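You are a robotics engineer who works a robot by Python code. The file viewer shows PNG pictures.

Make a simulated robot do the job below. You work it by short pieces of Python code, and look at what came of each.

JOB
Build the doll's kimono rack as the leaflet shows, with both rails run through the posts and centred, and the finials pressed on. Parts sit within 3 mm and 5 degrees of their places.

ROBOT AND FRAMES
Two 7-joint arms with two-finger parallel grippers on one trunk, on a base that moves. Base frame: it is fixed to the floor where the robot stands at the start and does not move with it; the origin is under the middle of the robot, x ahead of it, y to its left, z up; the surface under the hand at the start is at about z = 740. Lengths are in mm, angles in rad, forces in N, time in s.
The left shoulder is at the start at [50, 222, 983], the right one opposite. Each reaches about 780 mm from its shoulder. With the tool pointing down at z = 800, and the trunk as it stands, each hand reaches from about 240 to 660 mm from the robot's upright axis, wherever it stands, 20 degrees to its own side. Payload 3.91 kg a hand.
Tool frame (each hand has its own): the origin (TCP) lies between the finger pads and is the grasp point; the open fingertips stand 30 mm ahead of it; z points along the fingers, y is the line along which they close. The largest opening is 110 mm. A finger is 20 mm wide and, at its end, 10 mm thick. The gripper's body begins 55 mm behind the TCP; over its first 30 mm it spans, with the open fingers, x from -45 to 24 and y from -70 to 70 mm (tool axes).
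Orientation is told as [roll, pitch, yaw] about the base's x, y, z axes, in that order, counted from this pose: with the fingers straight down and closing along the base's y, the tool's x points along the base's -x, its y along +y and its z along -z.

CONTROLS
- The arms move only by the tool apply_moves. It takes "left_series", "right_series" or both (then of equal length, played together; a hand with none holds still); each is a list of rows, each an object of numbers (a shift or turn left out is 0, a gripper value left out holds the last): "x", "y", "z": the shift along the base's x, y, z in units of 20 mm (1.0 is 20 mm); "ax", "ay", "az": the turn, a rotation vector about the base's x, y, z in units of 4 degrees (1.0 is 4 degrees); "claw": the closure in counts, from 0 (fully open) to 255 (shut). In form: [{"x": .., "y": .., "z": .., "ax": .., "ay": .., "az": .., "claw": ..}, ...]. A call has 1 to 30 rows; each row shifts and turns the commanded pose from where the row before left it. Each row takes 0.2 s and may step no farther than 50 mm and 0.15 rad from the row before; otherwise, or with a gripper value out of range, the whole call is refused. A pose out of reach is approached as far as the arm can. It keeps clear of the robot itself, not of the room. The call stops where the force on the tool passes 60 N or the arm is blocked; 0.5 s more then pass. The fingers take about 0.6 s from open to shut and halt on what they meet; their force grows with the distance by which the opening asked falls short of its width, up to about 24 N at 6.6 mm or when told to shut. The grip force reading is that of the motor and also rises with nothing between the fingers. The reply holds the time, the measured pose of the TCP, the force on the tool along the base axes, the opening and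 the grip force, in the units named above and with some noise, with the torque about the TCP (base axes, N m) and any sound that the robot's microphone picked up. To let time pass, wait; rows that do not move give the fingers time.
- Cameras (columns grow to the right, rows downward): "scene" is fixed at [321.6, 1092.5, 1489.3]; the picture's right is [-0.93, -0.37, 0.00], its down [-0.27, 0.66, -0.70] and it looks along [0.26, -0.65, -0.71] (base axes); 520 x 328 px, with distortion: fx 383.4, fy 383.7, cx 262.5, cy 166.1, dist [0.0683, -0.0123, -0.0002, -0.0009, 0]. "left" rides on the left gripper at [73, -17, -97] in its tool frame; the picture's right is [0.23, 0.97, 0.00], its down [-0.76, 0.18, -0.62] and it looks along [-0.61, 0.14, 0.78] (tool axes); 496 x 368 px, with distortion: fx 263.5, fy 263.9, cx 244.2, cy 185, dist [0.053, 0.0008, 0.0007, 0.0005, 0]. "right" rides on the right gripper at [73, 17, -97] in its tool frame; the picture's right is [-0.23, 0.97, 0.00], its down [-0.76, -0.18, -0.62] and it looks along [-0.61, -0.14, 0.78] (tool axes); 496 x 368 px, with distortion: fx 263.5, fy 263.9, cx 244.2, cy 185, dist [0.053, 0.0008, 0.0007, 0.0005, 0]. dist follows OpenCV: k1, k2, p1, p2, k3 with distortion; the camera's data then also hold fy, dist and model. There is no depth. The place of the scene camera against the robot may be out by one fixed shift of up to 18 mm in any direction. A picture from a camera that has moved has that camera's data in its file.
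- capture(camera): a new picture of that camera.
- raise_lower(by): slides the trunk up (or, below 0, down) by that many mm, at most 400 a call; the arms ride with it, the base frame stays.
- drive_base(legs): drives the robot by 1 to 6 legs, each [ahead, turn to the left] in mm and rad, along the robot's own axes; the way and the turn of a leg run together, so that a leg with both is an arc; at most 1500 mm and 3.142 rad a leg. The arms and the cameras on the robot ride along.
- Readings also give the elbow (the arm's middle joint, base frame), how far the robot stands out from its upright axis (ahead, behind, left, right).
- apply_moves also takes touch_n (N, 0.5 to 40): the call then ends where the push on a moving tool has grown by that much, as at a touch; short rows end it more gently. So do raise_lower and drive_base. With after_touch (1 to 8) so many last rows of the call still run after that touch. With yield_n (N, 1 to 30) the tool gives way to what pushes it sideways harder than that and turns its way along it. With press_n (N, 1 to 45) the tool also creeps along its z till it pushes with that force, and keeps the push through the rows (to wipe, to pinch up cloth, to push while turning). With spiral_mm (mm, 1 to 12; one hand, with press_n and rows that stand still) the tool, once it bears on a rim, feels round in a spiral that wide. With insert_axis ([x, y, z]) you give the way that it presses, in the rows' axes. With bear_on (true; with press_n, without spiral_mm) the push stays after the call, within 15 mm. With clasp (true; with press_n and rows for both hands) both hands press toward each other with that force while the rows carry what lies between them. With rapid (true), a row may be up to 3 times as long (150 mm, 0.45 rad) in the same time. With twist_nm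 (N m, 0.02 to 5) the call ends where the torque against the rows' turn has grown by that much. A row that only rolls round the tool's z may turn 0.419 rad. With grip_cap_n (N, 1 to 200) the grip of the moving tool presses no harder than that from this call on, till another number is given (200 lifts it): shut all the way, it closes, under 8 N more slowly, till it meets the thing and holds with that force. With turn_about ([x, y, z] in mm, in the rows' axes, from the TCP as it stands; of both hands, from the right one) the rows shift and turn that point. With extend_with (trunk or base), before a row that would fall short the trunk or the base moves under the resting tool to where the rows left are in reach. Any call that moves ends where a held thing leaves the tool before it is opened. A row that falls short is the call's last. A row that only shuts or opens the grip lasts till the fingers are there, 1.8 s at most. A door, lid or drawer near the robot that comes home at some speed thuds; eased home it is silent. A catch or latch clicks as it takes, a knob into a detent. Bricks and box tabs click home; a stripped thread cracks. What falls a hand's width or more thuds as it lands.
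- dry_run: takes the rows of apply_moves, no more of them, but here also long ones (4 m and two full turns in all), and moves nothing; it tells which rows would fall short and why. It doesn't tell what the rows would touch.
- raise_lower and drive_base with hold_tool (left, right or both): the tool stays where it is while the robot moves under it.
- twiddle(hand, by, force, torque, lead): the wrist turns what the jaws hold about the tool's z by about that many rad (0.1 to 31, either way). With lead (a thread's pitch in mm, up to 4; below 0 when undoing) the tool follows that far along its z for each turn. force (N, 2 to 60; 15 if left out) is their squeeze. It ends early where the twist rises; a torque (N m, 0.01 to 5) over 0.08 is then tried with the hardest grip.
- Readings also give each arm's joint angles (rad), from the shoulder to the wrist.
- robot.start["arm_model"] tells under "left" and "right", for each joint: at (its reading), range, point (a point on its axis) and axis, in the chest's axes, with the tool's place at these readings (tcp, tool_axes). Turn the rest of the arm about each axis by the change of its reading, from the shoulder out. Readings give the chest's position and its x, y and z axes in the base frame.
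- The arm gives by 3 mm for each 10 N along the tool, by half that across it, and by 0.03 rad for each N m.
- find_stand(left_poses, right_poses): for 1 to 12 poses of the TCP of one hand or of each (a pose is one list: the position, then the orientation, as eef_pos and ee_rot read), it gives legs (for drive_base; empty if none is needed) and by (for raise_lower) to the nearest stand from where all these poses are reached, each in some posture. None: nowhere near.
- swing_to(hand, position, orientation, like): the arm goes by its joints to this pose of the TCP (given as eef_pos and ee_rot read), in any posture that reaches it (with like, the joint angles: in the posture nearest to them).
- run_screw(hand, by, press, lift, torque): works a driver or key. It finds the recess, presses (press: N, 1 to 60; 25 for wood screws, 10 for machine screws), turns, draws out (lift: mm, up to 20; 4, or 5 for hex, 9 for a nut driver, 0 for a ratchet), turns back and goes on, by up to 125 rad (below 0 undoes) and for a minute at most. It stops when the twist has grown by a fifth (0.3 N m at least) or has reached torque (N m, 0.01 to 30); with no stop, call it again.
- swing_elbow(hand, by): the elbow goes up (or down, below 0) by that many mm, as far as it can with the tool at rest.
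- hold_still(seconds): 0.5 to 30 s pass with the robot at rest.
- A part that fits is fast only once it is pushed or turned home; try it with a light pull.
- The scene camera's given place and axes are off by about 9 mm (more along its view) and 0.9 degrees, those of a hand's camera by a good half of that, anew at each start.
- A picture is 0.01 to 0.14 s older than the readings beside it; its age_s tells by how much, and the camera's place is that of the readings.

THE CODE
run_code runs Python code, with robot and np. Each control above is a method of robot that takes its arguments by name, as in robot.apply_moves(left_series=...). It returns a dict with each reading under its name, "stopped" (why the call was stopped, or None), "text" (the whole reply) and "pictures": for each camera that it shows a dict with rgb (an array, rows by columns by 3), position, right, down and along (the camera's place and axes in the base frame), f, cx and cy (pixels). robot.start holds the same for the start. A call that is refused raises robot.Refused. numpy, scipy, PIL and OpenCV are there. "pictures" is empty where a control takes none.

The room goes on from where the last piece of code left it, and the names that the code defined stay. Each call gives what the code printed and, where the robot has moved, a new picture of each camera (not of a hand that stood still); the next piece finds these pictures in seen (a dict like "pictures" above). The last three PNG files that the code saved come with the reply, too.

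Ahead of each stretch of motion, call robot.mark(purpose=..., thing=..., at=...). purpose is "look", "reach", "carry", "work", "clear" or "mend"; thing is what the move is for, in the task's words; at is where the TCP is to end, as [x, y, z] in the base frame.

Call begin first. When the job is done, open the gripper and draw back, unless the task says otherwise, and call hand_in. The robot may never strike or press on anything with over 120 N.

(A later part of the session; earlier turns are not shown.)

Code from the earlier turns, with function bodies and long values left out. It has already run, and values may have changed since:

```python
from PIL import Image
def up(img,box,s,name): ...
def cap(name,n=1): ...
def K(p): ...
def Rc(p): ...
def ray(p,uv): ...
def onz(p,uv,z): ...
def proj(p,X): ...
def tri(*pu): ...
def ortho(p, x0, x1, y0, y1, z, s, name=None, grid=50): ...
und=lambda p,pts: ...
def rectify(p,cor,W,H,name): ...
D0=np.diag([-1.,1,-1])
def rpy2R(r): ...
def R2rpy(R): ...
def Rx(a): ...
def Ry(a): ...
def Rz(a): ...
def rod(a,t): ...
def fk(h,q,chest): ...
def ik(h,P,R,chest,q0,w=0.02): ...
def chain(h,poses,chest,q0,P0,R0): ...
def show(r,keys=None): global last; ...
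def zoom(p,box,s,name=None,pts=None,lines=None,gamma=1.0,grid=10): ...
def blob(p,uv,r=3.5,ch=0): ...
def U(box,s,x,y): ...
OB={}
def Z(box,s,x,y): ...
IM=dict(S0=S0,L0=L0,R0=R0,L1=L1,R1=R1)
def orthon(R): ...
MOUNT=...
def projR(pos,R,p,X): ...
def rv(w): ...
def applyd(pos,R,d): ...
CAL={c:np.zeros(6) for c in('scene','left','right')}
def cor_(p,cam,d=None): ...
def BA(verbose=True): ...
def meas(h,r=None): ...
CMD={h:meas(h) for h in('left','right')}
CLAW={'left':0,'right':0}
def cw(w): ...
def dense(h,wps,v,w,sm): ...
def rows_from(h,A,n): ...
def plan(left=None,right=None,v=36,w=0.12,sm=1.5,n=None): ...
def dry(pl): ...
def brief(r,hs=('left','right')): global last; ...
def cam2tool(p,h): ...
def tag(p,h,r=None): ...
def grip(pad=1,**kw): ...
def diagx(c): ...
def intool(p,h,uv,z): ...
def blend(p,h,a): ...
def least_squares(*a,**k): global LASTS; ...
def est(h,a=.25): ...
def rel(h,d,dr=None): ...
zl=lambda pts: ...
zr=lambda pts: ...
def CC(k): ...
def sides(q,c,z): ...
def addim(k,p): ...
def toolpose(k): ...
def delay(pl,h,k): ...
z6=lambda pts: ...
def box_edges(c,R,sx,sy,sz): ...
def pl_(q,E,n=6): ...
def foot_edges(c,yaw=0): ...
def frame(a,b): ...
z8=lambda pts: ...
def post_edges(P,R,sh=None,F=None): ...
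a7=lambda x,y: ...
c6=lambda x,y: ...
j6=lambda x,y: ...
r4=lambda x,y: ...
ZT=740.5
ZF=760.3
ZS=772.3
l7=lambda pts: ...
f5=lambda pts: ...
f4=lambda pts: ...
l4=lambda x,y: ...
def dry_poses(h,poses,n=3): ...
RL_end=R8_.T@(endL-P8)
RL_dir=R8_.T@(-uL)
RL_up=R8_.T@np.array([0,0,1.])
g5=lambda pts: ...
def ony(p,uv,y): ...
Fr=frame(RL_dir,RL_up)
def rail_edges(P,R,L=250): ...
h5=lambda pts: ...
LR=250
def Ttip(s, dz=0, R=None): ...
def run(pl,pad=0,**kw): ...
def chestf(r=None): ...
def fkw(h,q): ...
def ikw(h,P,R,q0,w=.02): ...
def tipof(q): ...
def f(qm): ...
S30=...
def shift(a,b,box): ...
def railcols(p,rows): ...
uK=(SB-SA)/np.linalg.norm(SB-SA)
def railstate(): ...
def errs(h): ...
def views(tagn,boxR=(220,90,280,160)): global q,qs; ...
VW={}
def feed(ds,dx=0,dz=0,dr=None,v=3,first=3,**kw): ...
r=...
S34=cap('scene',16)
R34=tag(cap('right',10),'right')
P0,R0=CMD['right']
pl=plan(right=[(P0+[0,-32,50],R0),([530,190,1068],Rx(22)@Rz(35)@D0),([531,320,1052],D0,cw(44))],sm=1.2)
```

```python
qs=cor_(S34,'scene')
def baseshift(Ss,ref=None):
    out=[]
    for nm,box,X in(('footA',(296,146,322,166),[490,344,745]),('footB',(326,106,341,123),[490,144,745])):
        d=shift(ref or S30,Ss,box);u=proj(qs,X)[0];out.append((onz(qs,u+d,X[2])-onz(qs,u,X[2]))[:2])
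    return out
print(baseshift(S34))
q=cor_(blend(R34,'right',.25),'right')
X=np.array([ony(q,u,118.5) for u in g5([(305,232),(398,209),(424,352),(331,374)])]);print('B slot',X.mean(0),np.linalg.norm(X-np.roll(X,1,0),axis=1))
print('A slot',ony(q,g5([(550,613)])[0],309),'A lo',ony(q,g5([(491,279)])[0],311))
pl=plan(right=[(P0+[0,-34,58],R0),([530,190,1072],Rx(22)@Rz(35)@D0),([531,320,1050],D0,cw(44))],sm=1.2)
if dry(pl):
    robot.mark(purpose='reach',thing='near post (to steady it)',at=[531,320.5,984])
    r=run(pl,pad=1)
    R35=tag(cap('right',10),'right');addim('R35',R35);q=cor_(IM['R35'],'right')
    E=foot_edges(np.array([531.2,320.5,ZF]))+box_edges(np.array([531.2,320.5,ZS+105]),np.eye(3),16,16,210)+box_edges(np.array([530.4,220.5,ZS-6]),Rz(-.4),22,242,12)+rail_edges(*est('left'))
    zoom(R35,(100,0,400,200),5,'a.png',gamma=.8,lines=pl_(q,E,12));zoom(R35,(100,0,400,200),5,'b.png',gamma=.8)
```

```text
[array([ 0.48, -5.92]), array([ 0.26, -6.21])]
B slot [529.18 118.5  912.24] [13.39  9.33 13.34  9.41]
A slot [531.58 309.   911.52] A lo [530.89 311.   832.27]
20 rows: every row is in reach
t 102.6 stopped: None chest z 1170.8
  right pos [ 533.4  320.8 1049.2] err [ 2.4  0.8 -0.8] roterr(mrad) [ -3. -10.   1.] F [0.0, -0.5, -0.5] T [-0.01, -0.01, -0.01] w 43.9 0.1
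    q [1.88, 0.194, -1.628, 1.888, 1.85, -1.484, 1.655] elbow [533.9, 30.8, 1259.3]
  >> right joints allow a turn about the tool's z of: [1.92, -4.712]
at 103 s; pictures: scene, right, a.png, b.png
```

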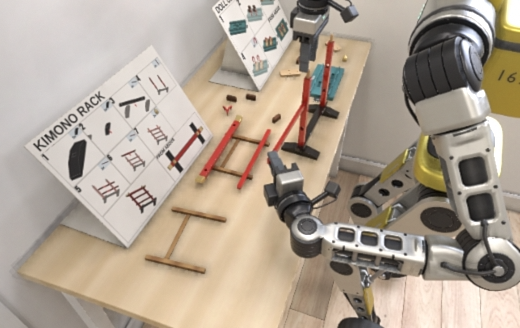

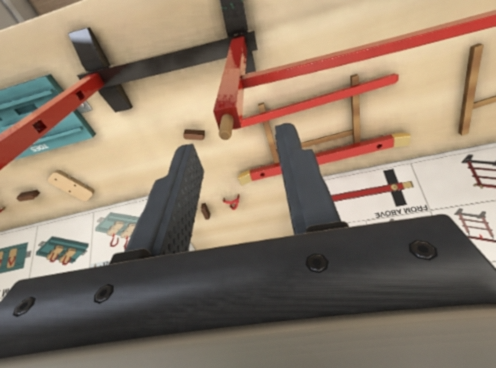

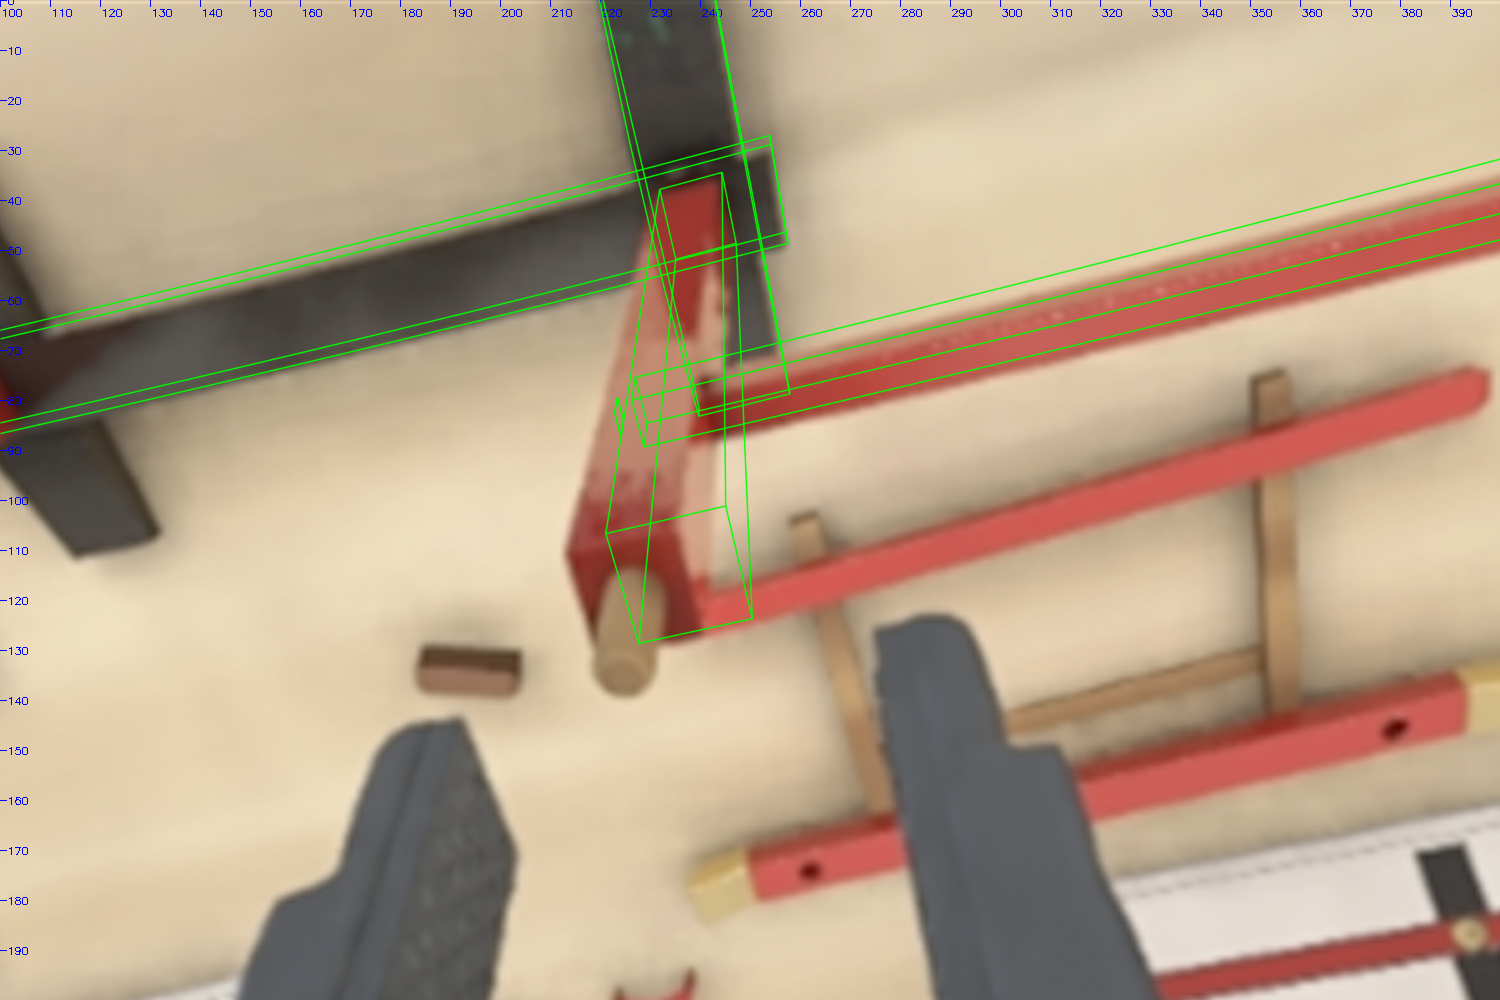

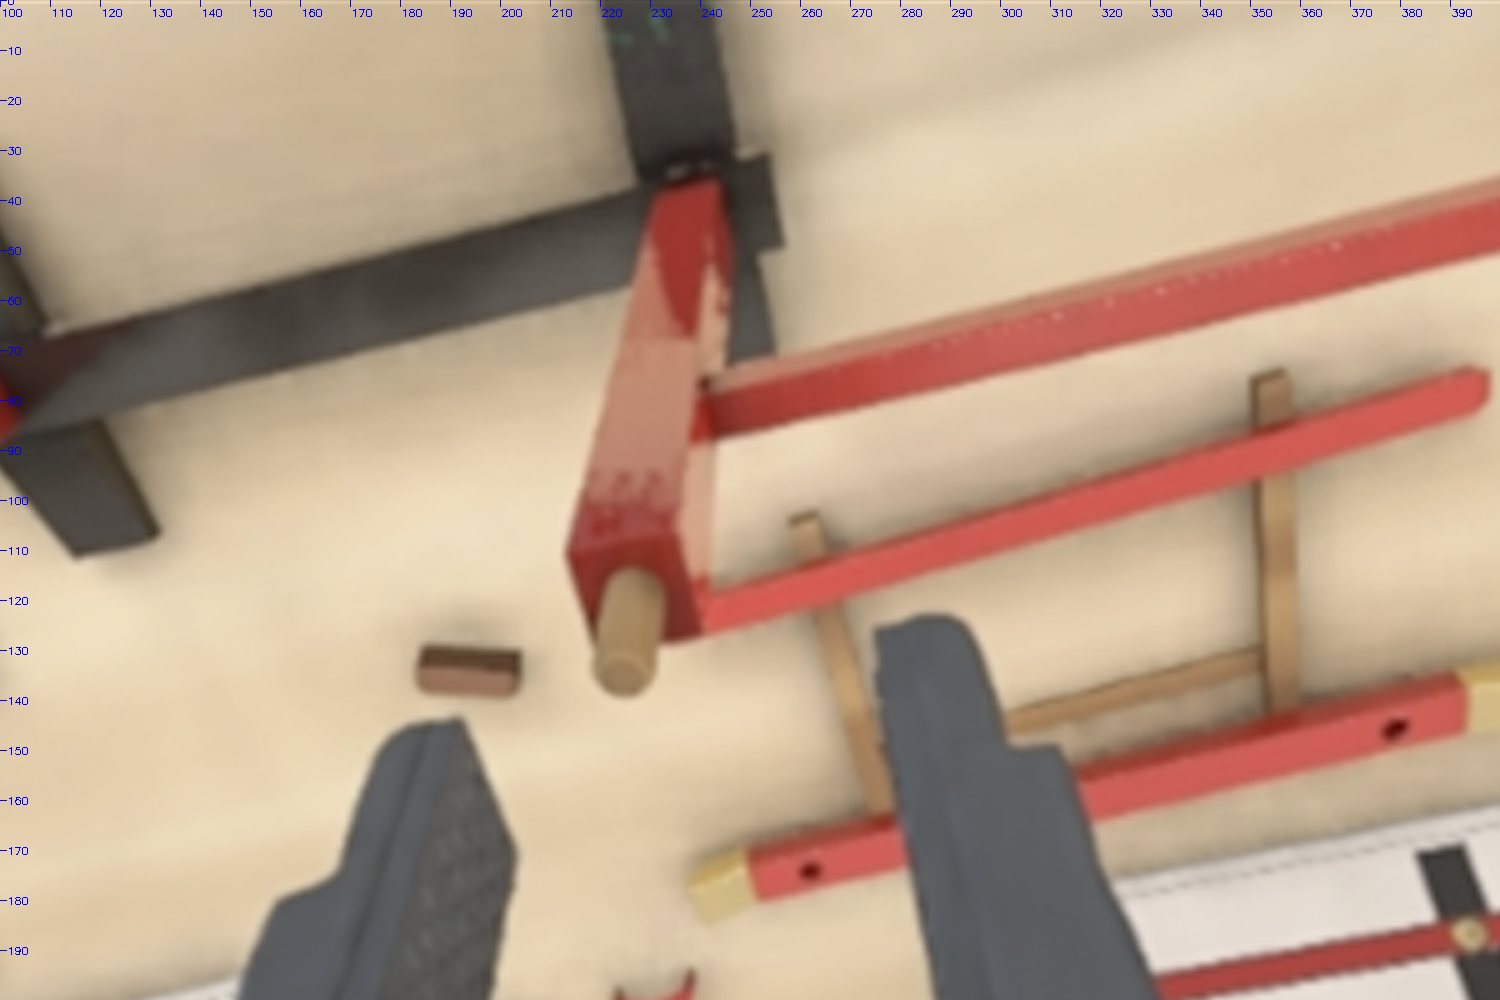

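```python
k5=lambda pts:[Z((100,0),5,*v) for v in pts]
OB['R35']=dict(TB1=blob(R35,k5([(1394,729)])[0],5),TB2=blob(R35,k5([(810,871)])[0],4.5),Ta=k5([(424,645)])[0],Tb=k5([(522,650)])[0],LP2=k5([(1469,934)])[0])
OB['R35'].update(J1=(95.2,135.6),JB=(49.5,73.5)) if False else None
c,g,di,PT=BA(False); CAL.update(c);print(c,di['R35']);q=CC('R35')
print([ (k,proj(q,PT[k])[0]-OB['R35'][k]) for k in OB['R35']])
print('post base front',[onz(q,u,ZS) for u in k5([(655,192),(719,177)])])
print('post top',[onz(q,u,ZS+210) for u in k5([(566,553),(676,527),(707,636)])],'pin',onz(q,k5([(623,671)])[0],ZS+233))
print('str end',[onz(q,u,ZS) for u in k5([(769,151),(786,246)])])
print('foot A edges',[onz(q,u,755) for u in k5([(604,5),(714,5)])],[onz(q,u,ZF-2) for u in k5([(637,170),(739,150)])])
print('foot B far',[onz(q,u,ZT+8) for u in k5([(74,560),(155,540)])])
a=ortho(q,610,770,240,570,757.6,4.5,'a.png',grid=10)
zoom(R35,(0,10,150,190),7,'b.png',gamma=.8)
```

```text
{'scene': array([  0.45,   6.77, -16.36,  -0.44, -11.5 , -18.04]), 'left': array([ 1.26,  0.02, -7.19, -9.08,  4.18, -4.53]), 'right': array([ 4.11, -0.4 , -2.57, -1.72,  1.24,  3.31])} [-0.07 -0.22 -0.07  0.48 -0.19  0.28]
[('TB1', array([ 0.13, -0.27])), ('TB2', array([ 0.2 , -0.15])), ('Ta', array([-0.05, -0.55])), ('Tb', array([ 0.3 , -0.01])), ('LP2', array([-72.51,  12.88]))]
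post base front [array([523.06, 311.34, 772.3 ]), array([523.58, 327.68, 772.3 ])]
post top [array([524.24, 306.73, 982.3 ]), array([524.13, 321.65, 982.3 ]), array([539.98, 321.95, 982.3 ])] pin [ 530.81  313.92 1005.3 ]
str end [array([521.07, 340.89, 772.3 ]), array([542.36, 340.91, 772.3 ])]
foot A edges [array([485.68, 308.1 , 755.  ]), array([491.7 , 333.96, 755.  ])] [array([519.69, 306.95, 758.3 ]), array([521.42, 333.43, 758.3 ])]
foot B far [array([584.99, 104.71, 748.5 ]), array([584.5 , 132.44, 748.5 ])]
at 103 s; pictures: a.png, b.png
```

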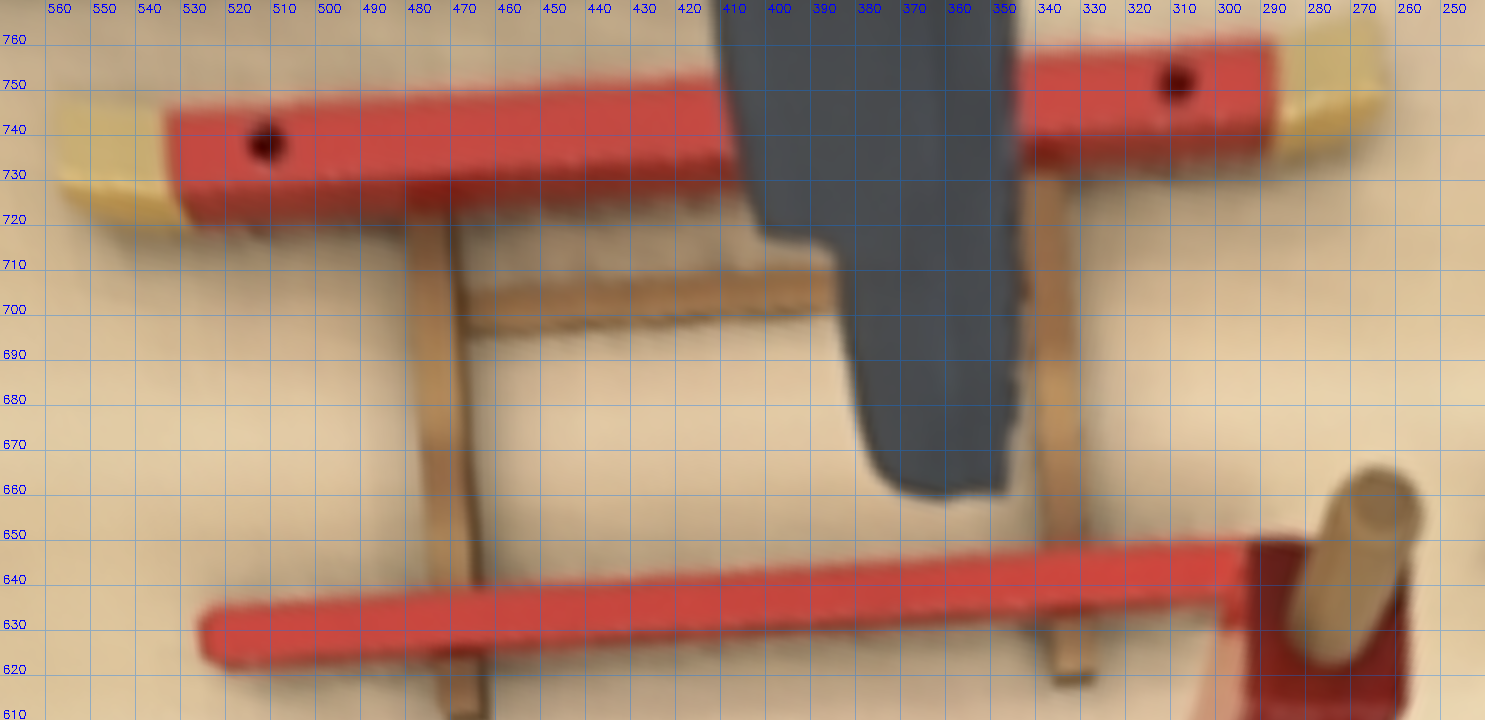

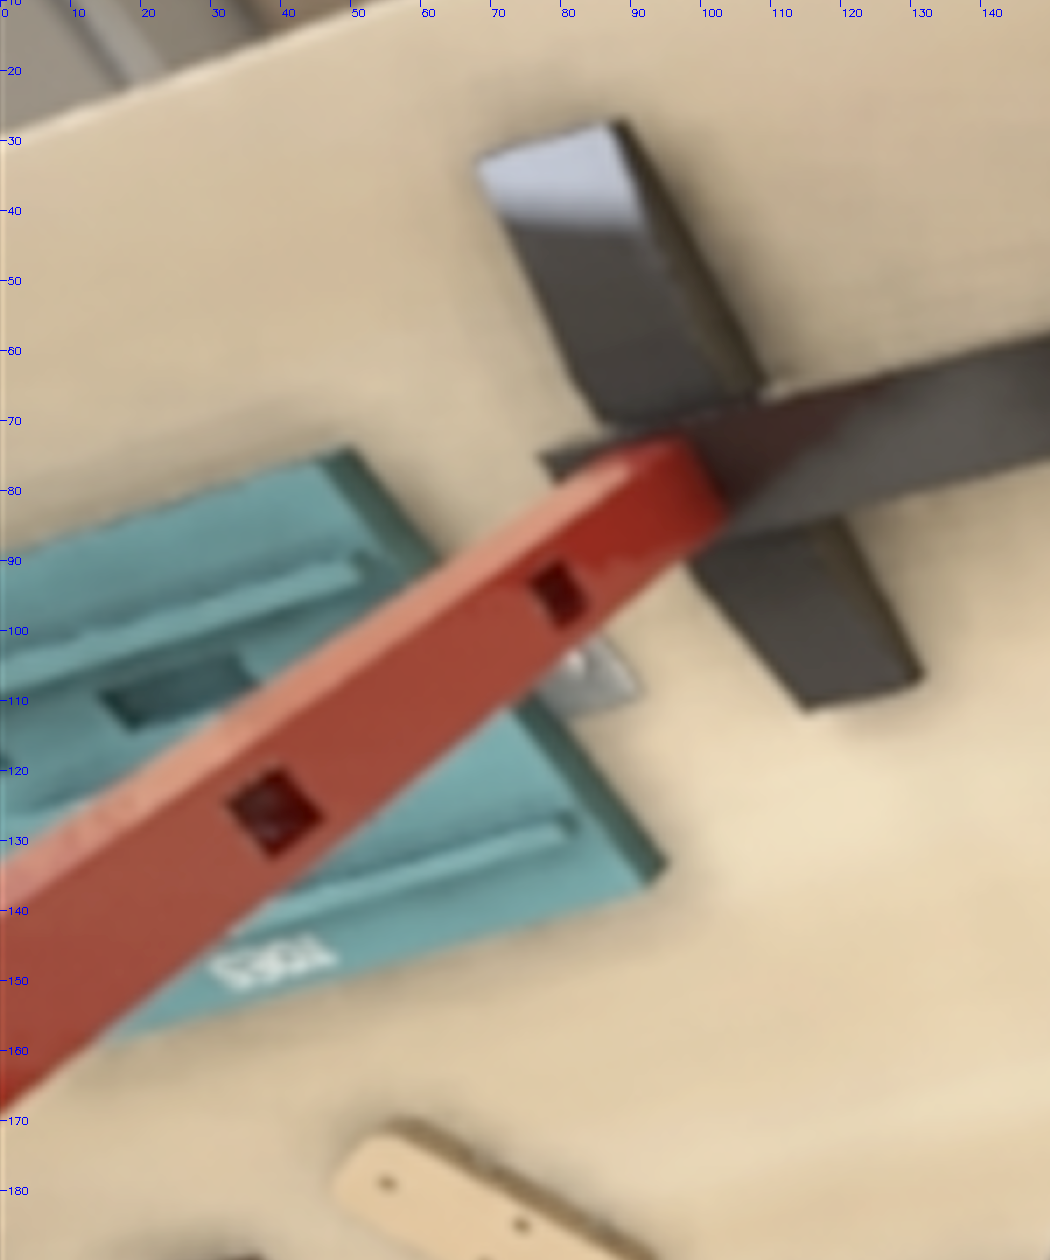

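```python
OB['R35']['LP1']=OB['R35'].pop('LP2');OB['R35'].update(JB=Z((0,10),7,354,447),J1=Z((0,10),7,647,887))
c,g,di,PT=BA(False); CAL.update(c);print(c,di['R35']);q=CC('R35')
print([ (k,(proj(q,PT[k])[0]-OB['R35'][k]).round(1)) for k in OB['R35']])
pb=np.array([onz(q,u,ZS) for u in k5([(655,192),(719,177)])]);print('post base front',pb)
eP,eR=errs('right');print(eP,eR*1000)
TA=np.array([531.4,pb[:,1].mean()+.2,984])
pl=plan(right=[(TA-.5*eP*[1,1,0],rv(-.6*eR)@Rz(-.3)@D0,cw(36))],v=18,sm=1)
r=run(pl,pad=2)
P,R=est('right');print(P-TA,R2rpy(R)*1000)
```

```text
{'scene': array([  0.45,   6.51, -16.33,  -0.7 , -11.48, -18.09]), 'left': array([ 1.28,  0.07, -7.18, -8.92,  4.04, -4.52]), 'right': array([ 4.14, -0.26, -2.58, -1.04,  1.1 ,  3.31])} [ 0.04 -0.32 -0.12  0.76 -0.09  0.2 ]
[('TB1', array([-0., -0.])), ('TB2', array([0.1, 0. ])), ('Ta', array([-0.1, -0.3])), ('Tb', array([0.2, 0.2])), ('LP1', array([-0.1, -0. ])), ('JB', array([-0.1, -0.7])), ('J1', array([-0.1,  0.1]))]
post base front [[522.73 311.53 772.3 ]
 [523.25 327.87 772.3 ]]
[ 2.77  0.99 -0.51] [ -3.27 -10.     1.11]
t 104.2 stopped: None chest z 1169.7
  right pos [531.2 319.5 983.8] err [ 1.18  0.1  -0.2 ] roterr(mrad) [-2. -9. -3.] F [0.2, 0.2, 0.3] T [0.0, 0.0, 0.05] w 35.9 0.1
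    q [1.782, 0.18, -1.749, 1.922, 1.719, -1.37, 1.696] elbow [544.6, 33.7, 1226.8]
  >> left_mean force: [0.26, 0.28, -0.21]
  >> right_mean force: [-0.32, -0.21, 0.01]
  >> right joints allow a turn about the tool's z of: [1.92, -4.712]
[-0.15  0.33 -0.53] [ 0.46 -2.52 -9.3 ]
at 104 s; pictures: scene, right
```

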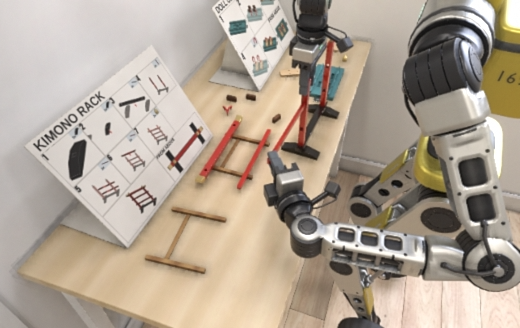

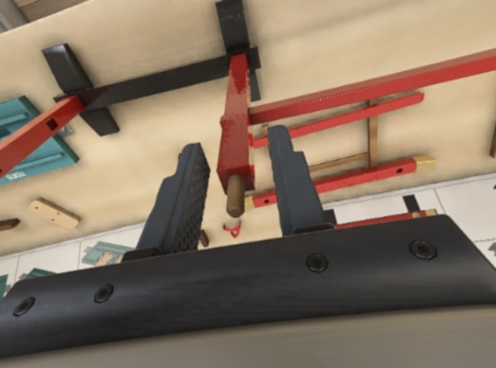

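```python
robot.mark(purpose='work',thing='near post (hold it upright)',at=[531.4,320,984])
r=robot.apply_moves(right_series=[{'claw':cw(w)} for w in(28,23,18,13)]+[{'claw':255},{'x':0.0},{'x':0.0}]);CLAW['right']=255;brief(r)
R36=tag(cap('right',10),'right');S36=cap('scene',12);q=cor_(blend(R36,'right',.25),'right');print(baseshift(S36))
Pl,Rl=est('left')
PAb=np.array([531.2,319.9,ZS])
E=foot_edges(np.array([531.0,320.3,ZF]))+box_edges(PAb+[0,0,105],np.eye(3),16,16,210)+box_edges(np.array([530.4,220,ZS-6]),Rz(-.4),22,242,12)+rail_edges(Pl,Rl)+box_edges(PAb+[0,0,140],np.eye(3),9.2,16,13.2)
zoom(R36,(170,30,330,220),7,'a.png',gamma=.8,lines=pl_(q,E,12));zoom(R36,(170,30,330,220),7,'b.png',gamma=.8)
```

```text
t 106.0 stopped: None chest z 1169.7
  left pos [515.9 558.5 912. ] err [0.9 0.9 0.4] roterr(mrad) [0. 0. 0.] F [0.1, 0.5, 0.7] T [0.05, 0.05, -0.01] w 11.0 24.0
    q [-0.665, 0.405, 0.445, 2.035, 2.18, -1.042, -0.063] elbow [115.3, 651.0, 944.8]
  right pos [531.2 319.5 984. ] err [1.18 0.1  0.  ] roterr(mrad) [-2. -9. -3.] F [0.4, -0.2, 0.1] T [0.0, -0.05, 0.04] w 15.4 24.3
    q [1.782, 0.18, -1.749, 1.922, 1.719, -1.372, 1.696] elbow [546.2, 36.4, 1227.1]
  >> left_mean force: [0.08, -0.02, -0.22]
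  >> right_mean force: [-0.18, 0.02, -0.01]
  >> right joints allow a turn about the tool's z of: [1.92, -4.712]
[array([ 0.47, -5.79]), array([ 0.56, -5.38])]
at 106 s; pictures: scene, right, a.png, b.png
```

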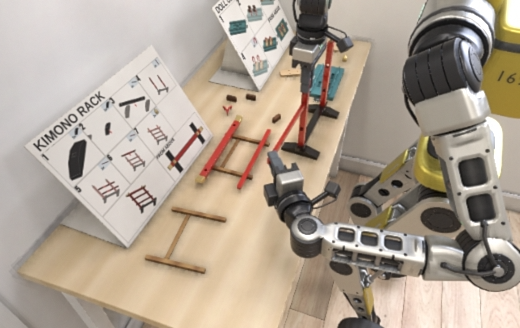

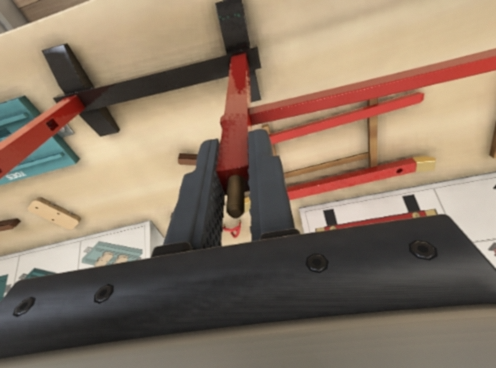

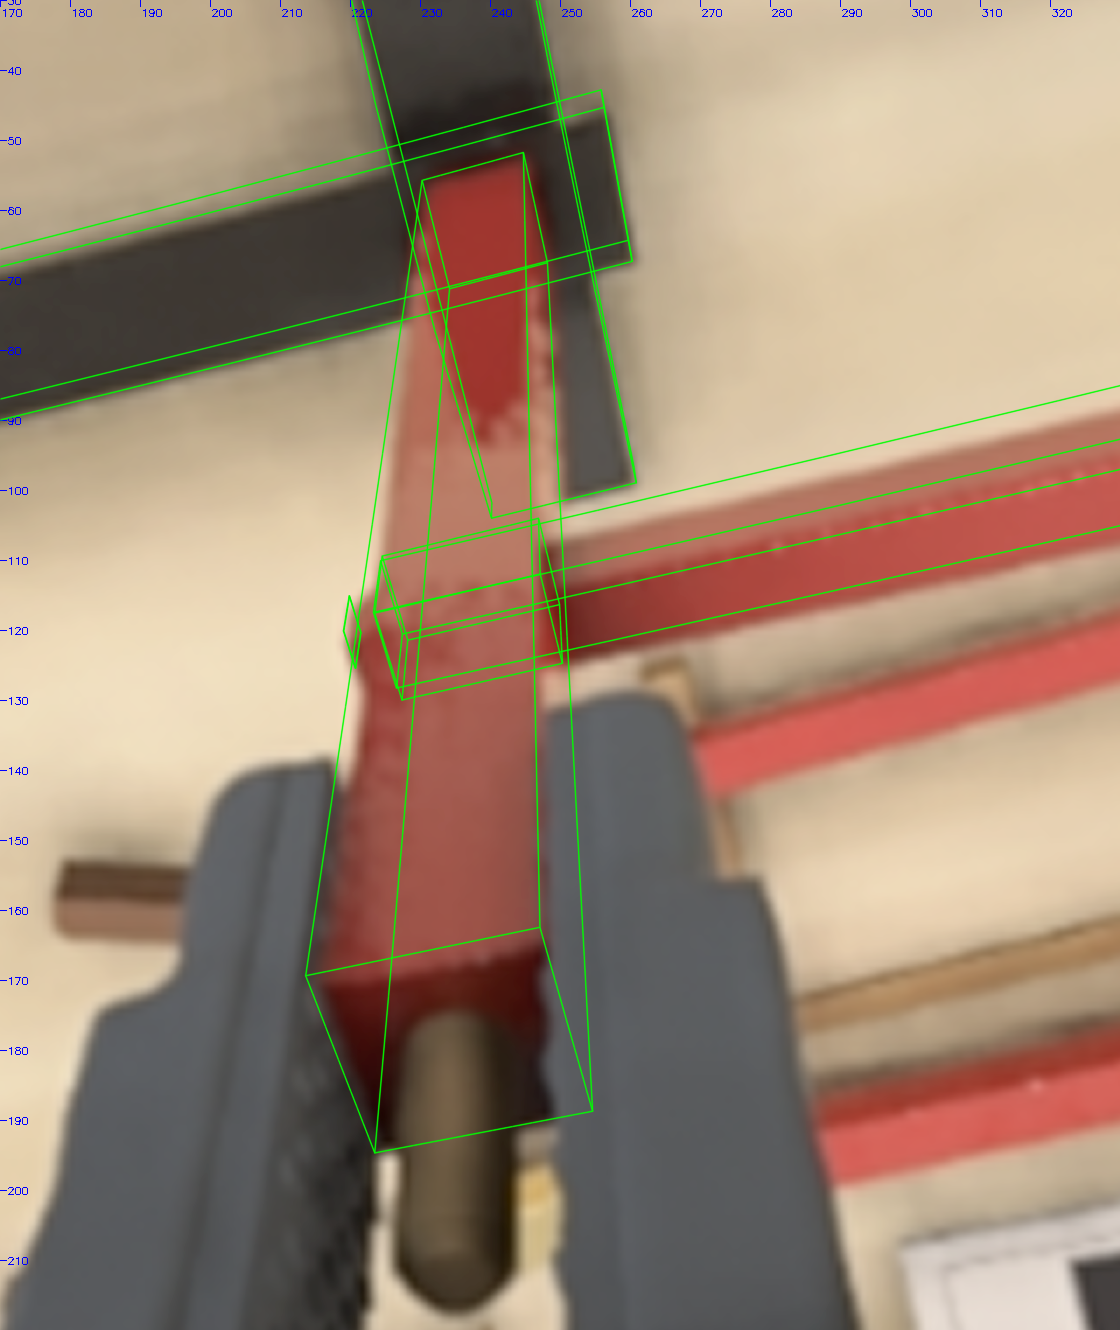

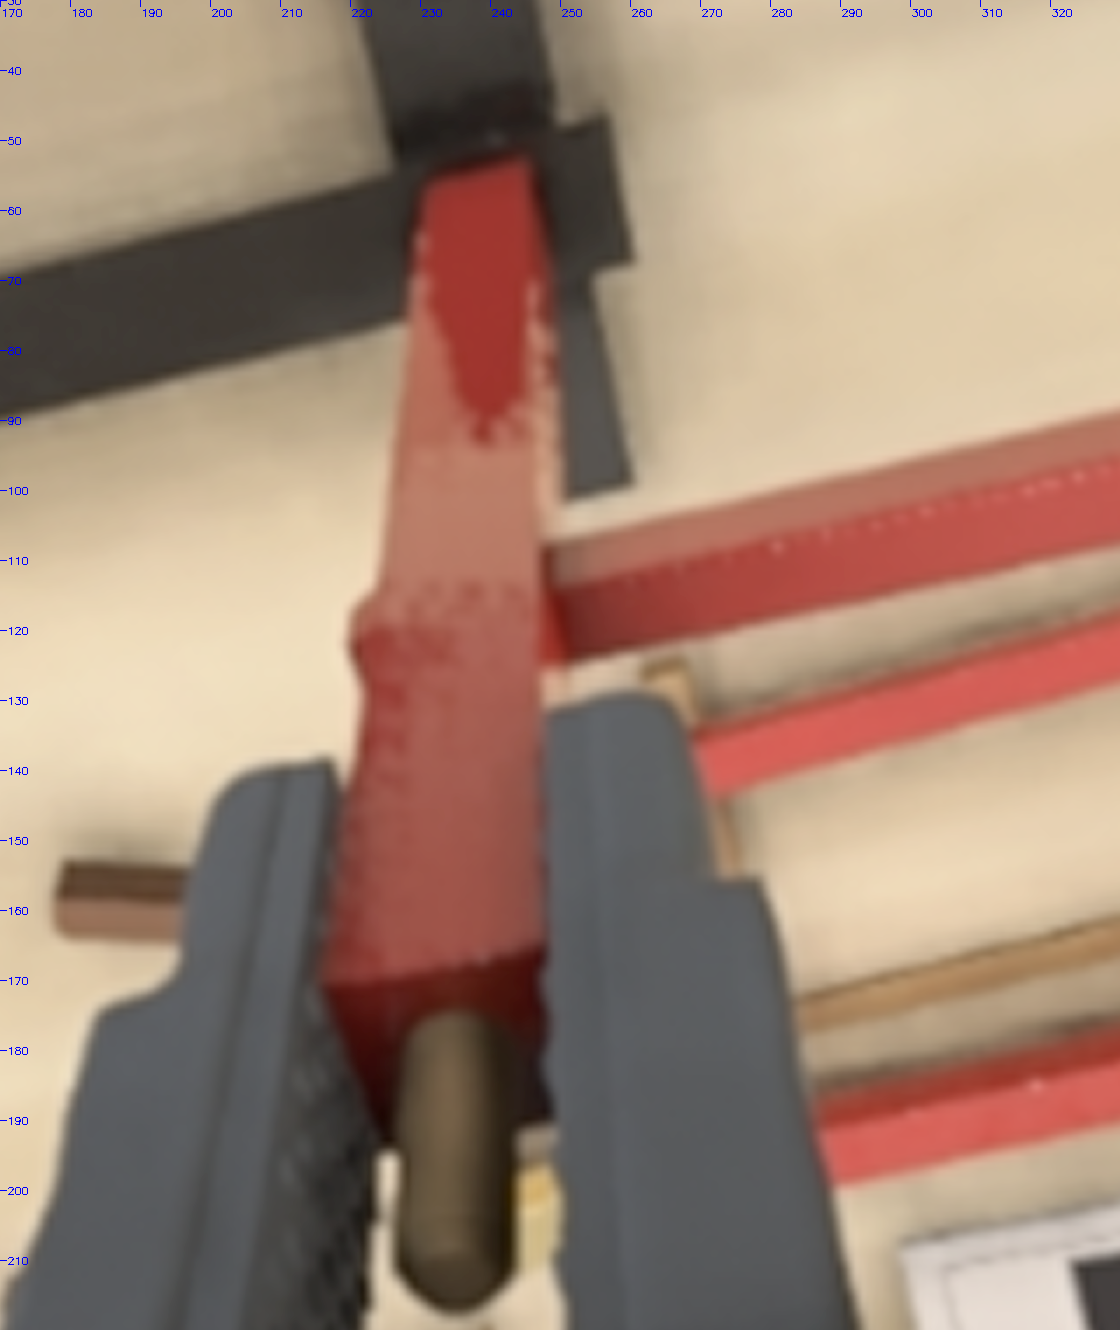

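```python
from scipy.ndimage import map_coordinates
def edgefit(p,q,A,B,n=12,w=4,ch='grad',sgn=0):
    # returns image points of the strongest colour edge near the projected segment A-B
    im=p['rgb'].astype(float);out=[]
    for t in np.linspace(0,1,n):
        X=A+(B-A)*t;u=projR(q['position'],Rc(q),q,np.array([X,X+(B-A)/np.linalg.norm(B-A)]));d=u[1]-u[0];d/=np.linalg.norm(d);nn=np.array([-d[1],d[0]])
        if not(6<u[0][0]<im.shape[1]-6 and 6<u[0][1]<im.shape[0]-6):continue
        s=np.arange(-w,w+.01,.125);prof=np.zeros((len(s),3))
        for a in np.arange(-3,3.1,1):
            P=u[0]+a*d+s[:,None]*nn
            prof+=np.stack([map_coordinates(im[...,c],[P[:,1],P[:,0]],order=3,prefilter=False) for c in range(3)],1)
        gr=np.linalg.norm(np.gradient(prof,axis=0),axis=1);i=np.argmax(gr);m=np.abs(s-s[i])<=1;wg=np.clip(gr[m]-.5*gr[i],0,None)
        out.append(u[0]+nn*(wg@s[m]/wg.sum()))
    return np.array(out)
Pl,Rl=est('left');e=Pl+Rl@RL_end;d=Rl@RL_dir;print(e,d*1000)
addim('R36',R36)
for nm,p,qq in(('R35',R35,CC('R35')),('R36',R36,cor_(IM['R36'],'right'))):
    for off,w in(([5.3,0,6],3),([-2.7,0,-6],2.5)):
        pts=edgefit(p,qq,e+d*215+off,e+d*60+off,w=w);X=np.array([onz(qq,u,912+off[2]) for u in pts]);cf=np.polyfit(X[:,1]-320,X[:,0]-np.sign(off[0])*4,1)
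        print(nm,off,len(X),'x at A',cf[1].round(2),'slope mrad',(cf[0]*1000).round(1),'rms',np.std(np.polyval(cf,X[:,1]-320)-X[:,0]).round(2))
qq=CC('R35');sl=[Z((0,10),7,*v) for v in[(222,803),(283,763),(327,816),(272,862)]];sl2=[Z((0,10),7,*v) for v in[(526,576),(563,558),(591,606),(558,630)]]
def onx(p,uv,x): d=ray(p,uv); return p['position']+d*(x-p['position'][0])/d[0]
print('B upper',onz(qq,diagx(sl),912.3),'B lower',onz(qq,diagx(sl2),832.3),'base',[onz(qq,Z((0,10),7,*v),ZS) for v in[(683,437),(727,512)]])
```

```text
[533.01 557.87 912.34] [  -8.32 -999.96   -2.04]
R35 [5.3, 0, 6] 12 x at A 532.38 slope mrad 9.1 rms 0.06
R35 [-2.7, 0, -6] 12 x at A 532.77 slope mrad 8.4 rms 0.03
R36 [5.3, 0, 6] 9 x at A 532.7 slope mrad 11.6 rms 0.03
R36 [-2.7, 0, -6] 10 x at A 533.03 slope mrad 11.5 rms 0.02
B upper [530.43 127.54 912.3 ] B lower [530.16 127.31 832.3 ] base [array([522.46, 127.  , 772.3 ]), array([536.62, 127.12, 772.3 ])]
at 106 s; pictures: none, as the robot has not moved
```

```python
RL_end=RL_end-1.4*RL_up
SA=np.array([531.9,319.9,912.5]);SB=np.array([530.2,119.4,912.5]);uK=(SB-SA)/np.linalg.norm(SB-SA);Rf=frame(uK,np.array([-1.,0,0]))@Fr.T
Pl,Rl=railstate()
def views(tagn):
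    global qs,q
    Pl,Rl=est('left');Rr=tag(cap('right',10),'right');Ss=cap('scene',16);Ll=tag(cap('left',8),'left')
    q=cor_(blend(Rr,'right',.25),'right');qs=cor_(Ss,'scene')
    E=rail_edges(Pl,Rl)+box_edges(SA,np.eye(3),9.2,16,13.2)+box_edges(SB,np.eye(3),9.2,16,13.2)
    ls=[l[(np.abs(l-250)<420).all(1)] for l in pl_(q,E,30)];ls=[l for l in ls if len(l)>1]
    a=zoom(Rr,(0,70,280,190),5);b=zoom(Rr,(0,70,280,190),5,lines=ls)
    Image.fromarray(np.vstack([a,b])).save('a.png')
    a=zoom(Ss,(270,30,345,170),8);b=zoom(Ss,(270,30,345,170),8,lines=pl_(qs,E))
    Image.fromarray(np.hstack([a,b])).save('b.png');VW[tagn]=(Ss,Rr,Ll);print('base shift',baseshift(Ss,S36))
robot.mark(purpose='work',thing='first rail through the posts',at=[float(x) for x in Ttip(215)])
s0=((Pl+Rl@(RL_end+LR*RL_dir))-SA)@uK
r=feed(180-s0,dx=-.5,dz=.3,dr=[-1.5,0,0],v=5,touch_n=4);railstate();views(37)
```

```text
rear [534.41 557.86 912.34] tip [532.33 307.87 911.83] s 12.0 dir err [ 0.16  0.   -2.04] roll -1.1 | at A [ 0.53 -0.64] at B [ 0.56 -1.05]
t 114.2 stopped: None chest z 1169.7
  left pos [514.2 389.  912. ] err [ 1.12 -0.63  0.1 ] roterr(mrad) [-0. -4. -9.] F [-0.5, -0.4, 0.1] T [0.07, -0.01, 0.01] w 11.0 23.9
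    q [-0.627, 0.236, -0.049, 2.246, 1.705, -0.684, 0.042] elbow [110.5, 591.5, 925.0]
  >> left_mean force: [0.47, 0.15, -0.35]
  >> right_mean force: [0.26, -0.2, 0.1]
  >> left joints allow a turn about the tool's z of: [2.967, -3.84]
rear [532.91 388.72 912.47] tip [529.21 138.75 913.09] s 181.2 dir err [-6.33  0.08  2.46] roll -4.3 | at A [-0.01  0.14] at B [-1.28  0.64]
base shift [array([-0.52, -1.73]), array([-0.05,  0.02])]
at 114 s; pictures: scene, left, a.png, b.png
```

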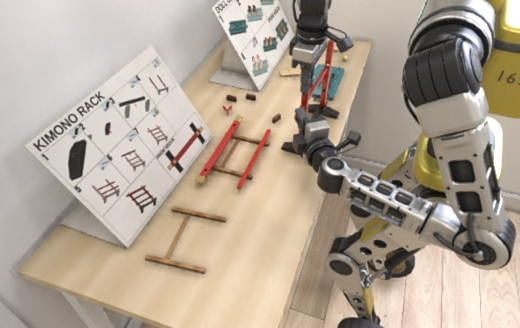

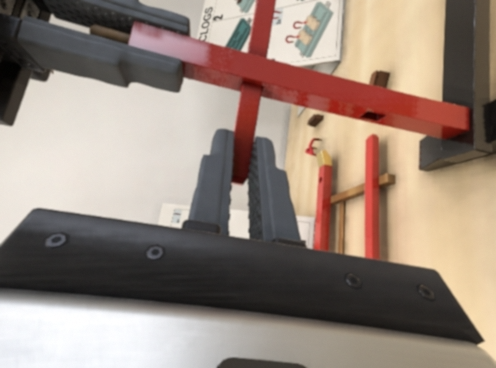

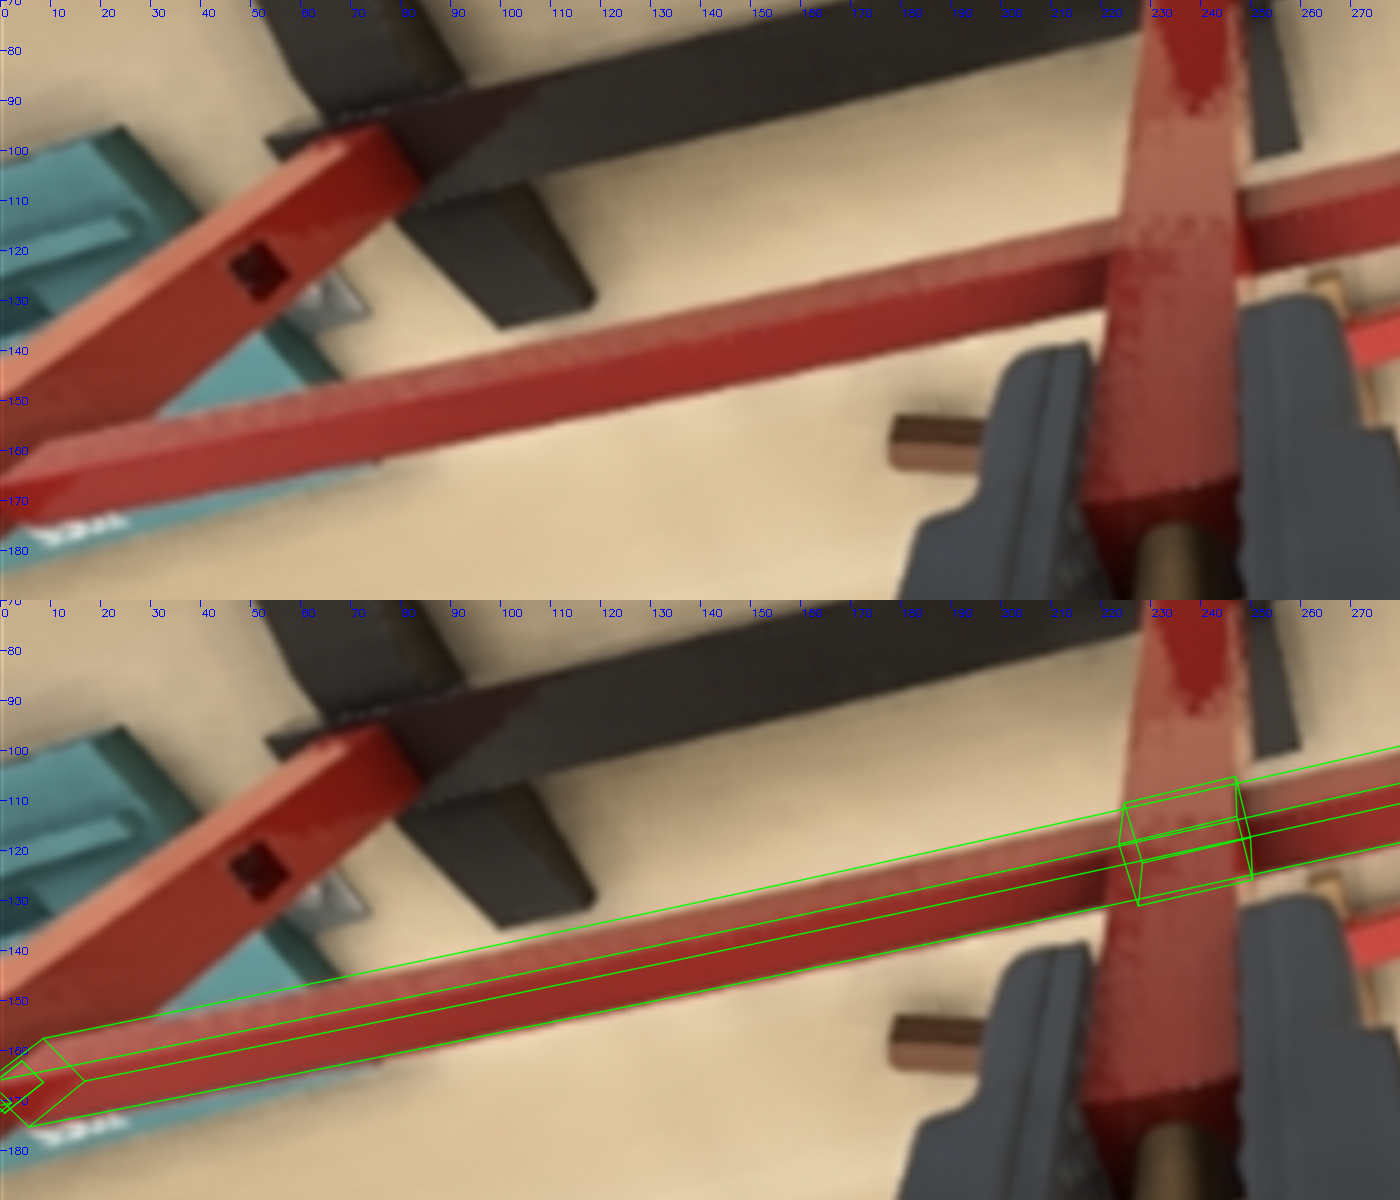

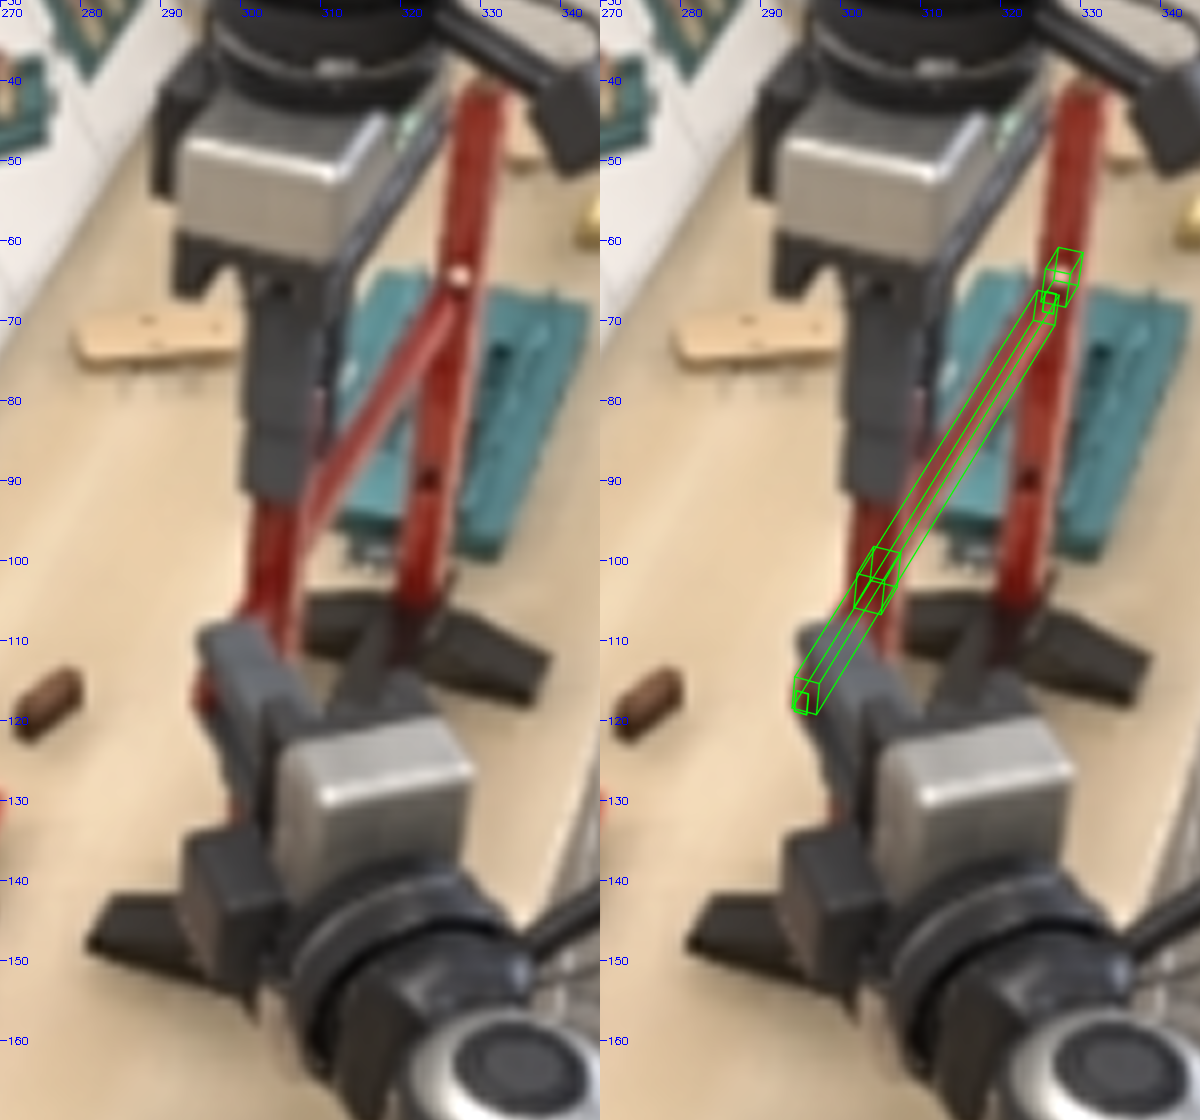

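```python
def aimB(tagn,zs=912.5):
    Ss,Rr,Ll=VW[tagn];qq=cor_(blend(Rr,'right',.25),'right');Pl,Rl=est('left');e=Pl+Rl@RL_end;d=Rl@RL_dir
    sA=(SA[1]-e[1])/d[1]
    for off,w in(([4,0,6],2.5),([-4,0,-6],2.5)):
        pts=edgefit(Rr,qq,e+d*(sA+25)+off,e+d*(LR-22)+off,w=w,n=16)
        X=np.array([onz(qq,u,(e+d*(sA+25+t*(LR-47-sA)))[2]+off[2]) for u,t in zip(pts,np.linspace(0,1,len(pts)))]);cf=np.polyfit(X[:,1]-127.4,X[:,0]-off[0],1)
        print(off,len(X),'rail x at B face',cf[1].round(2),'at A',np.polyval(cf,192).round(2),'rms',np.std(np.polyval(cf,X[:,1]-127.4)-X[:,0]).round(2))
    B0=np.array([529.8,119.4,0])
    for nm,off in(('front-outer',[-8,-8]),('front-inner',[-8,8]),('back-inner',[8,8])):
        o=B0+[off[0],off[1],0];pts=edgefit(Rr,qq,o+[0,0,795],o+[0,0,872],w=3,n=8);X=np.array([ony(qq,u,o[1]) for u in pts]);print(nm,(X[:,0]-off[0]).round(1))
    u=blob(Rr,proj(qq,[530,127.4,832.4])[0],7.5);print('lower slot',onz(qq,u,832.4),ony(qq,u,127.4))
    return qq
qq=aimB(37)
Ll=VW[37][2];ql=cor_(blend(Ll,'left',.25),'left');Pl,Rl=est('left')
E=box_edges(np.array([531.5,319.9,ZS+105]),np.eye(3),16,16,210)+rail_edges(Pl,Rl)+box_edges(SA,np.eye(3),9.2,16,13.2)+box_edges(SA-[0,0,80],np.eye(3),9.2,16,13.2)
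ls=[l[(np.abs(l-250)<420).all(1)] for l in pl_(ql,E,30)];ls=[l for l in ls if len(l)>1]
a=zoom(Ll,(120,0,490,190),4,lines=ls);b=zoom(Ll,(120,0,490,190),4);Image.fromarray(np.vstack([a,b])).save('a.png')
```

```text
[4, 0, 6] 16 rail x at B face 529.52 at A 532.22 rms 0.08
[-4, 0, -6] 16 rail x at B face 529.3 at A 532.77 rms 0.65
front-outer [530.6 530.6 530.4 530.3 530.3 530.4 530.3]
front-inner [530.8 530.7 530.7 530.6 530.6 530.5 530.6 530.5]
back-inner [529.9 529.9 529.8 529.8 530.5 529.9 529.9 529.8]
lower slot [530.35 127.2  832.4 ] [530.28 127.4  832.63]
at 114 s; pictures: a.png
```

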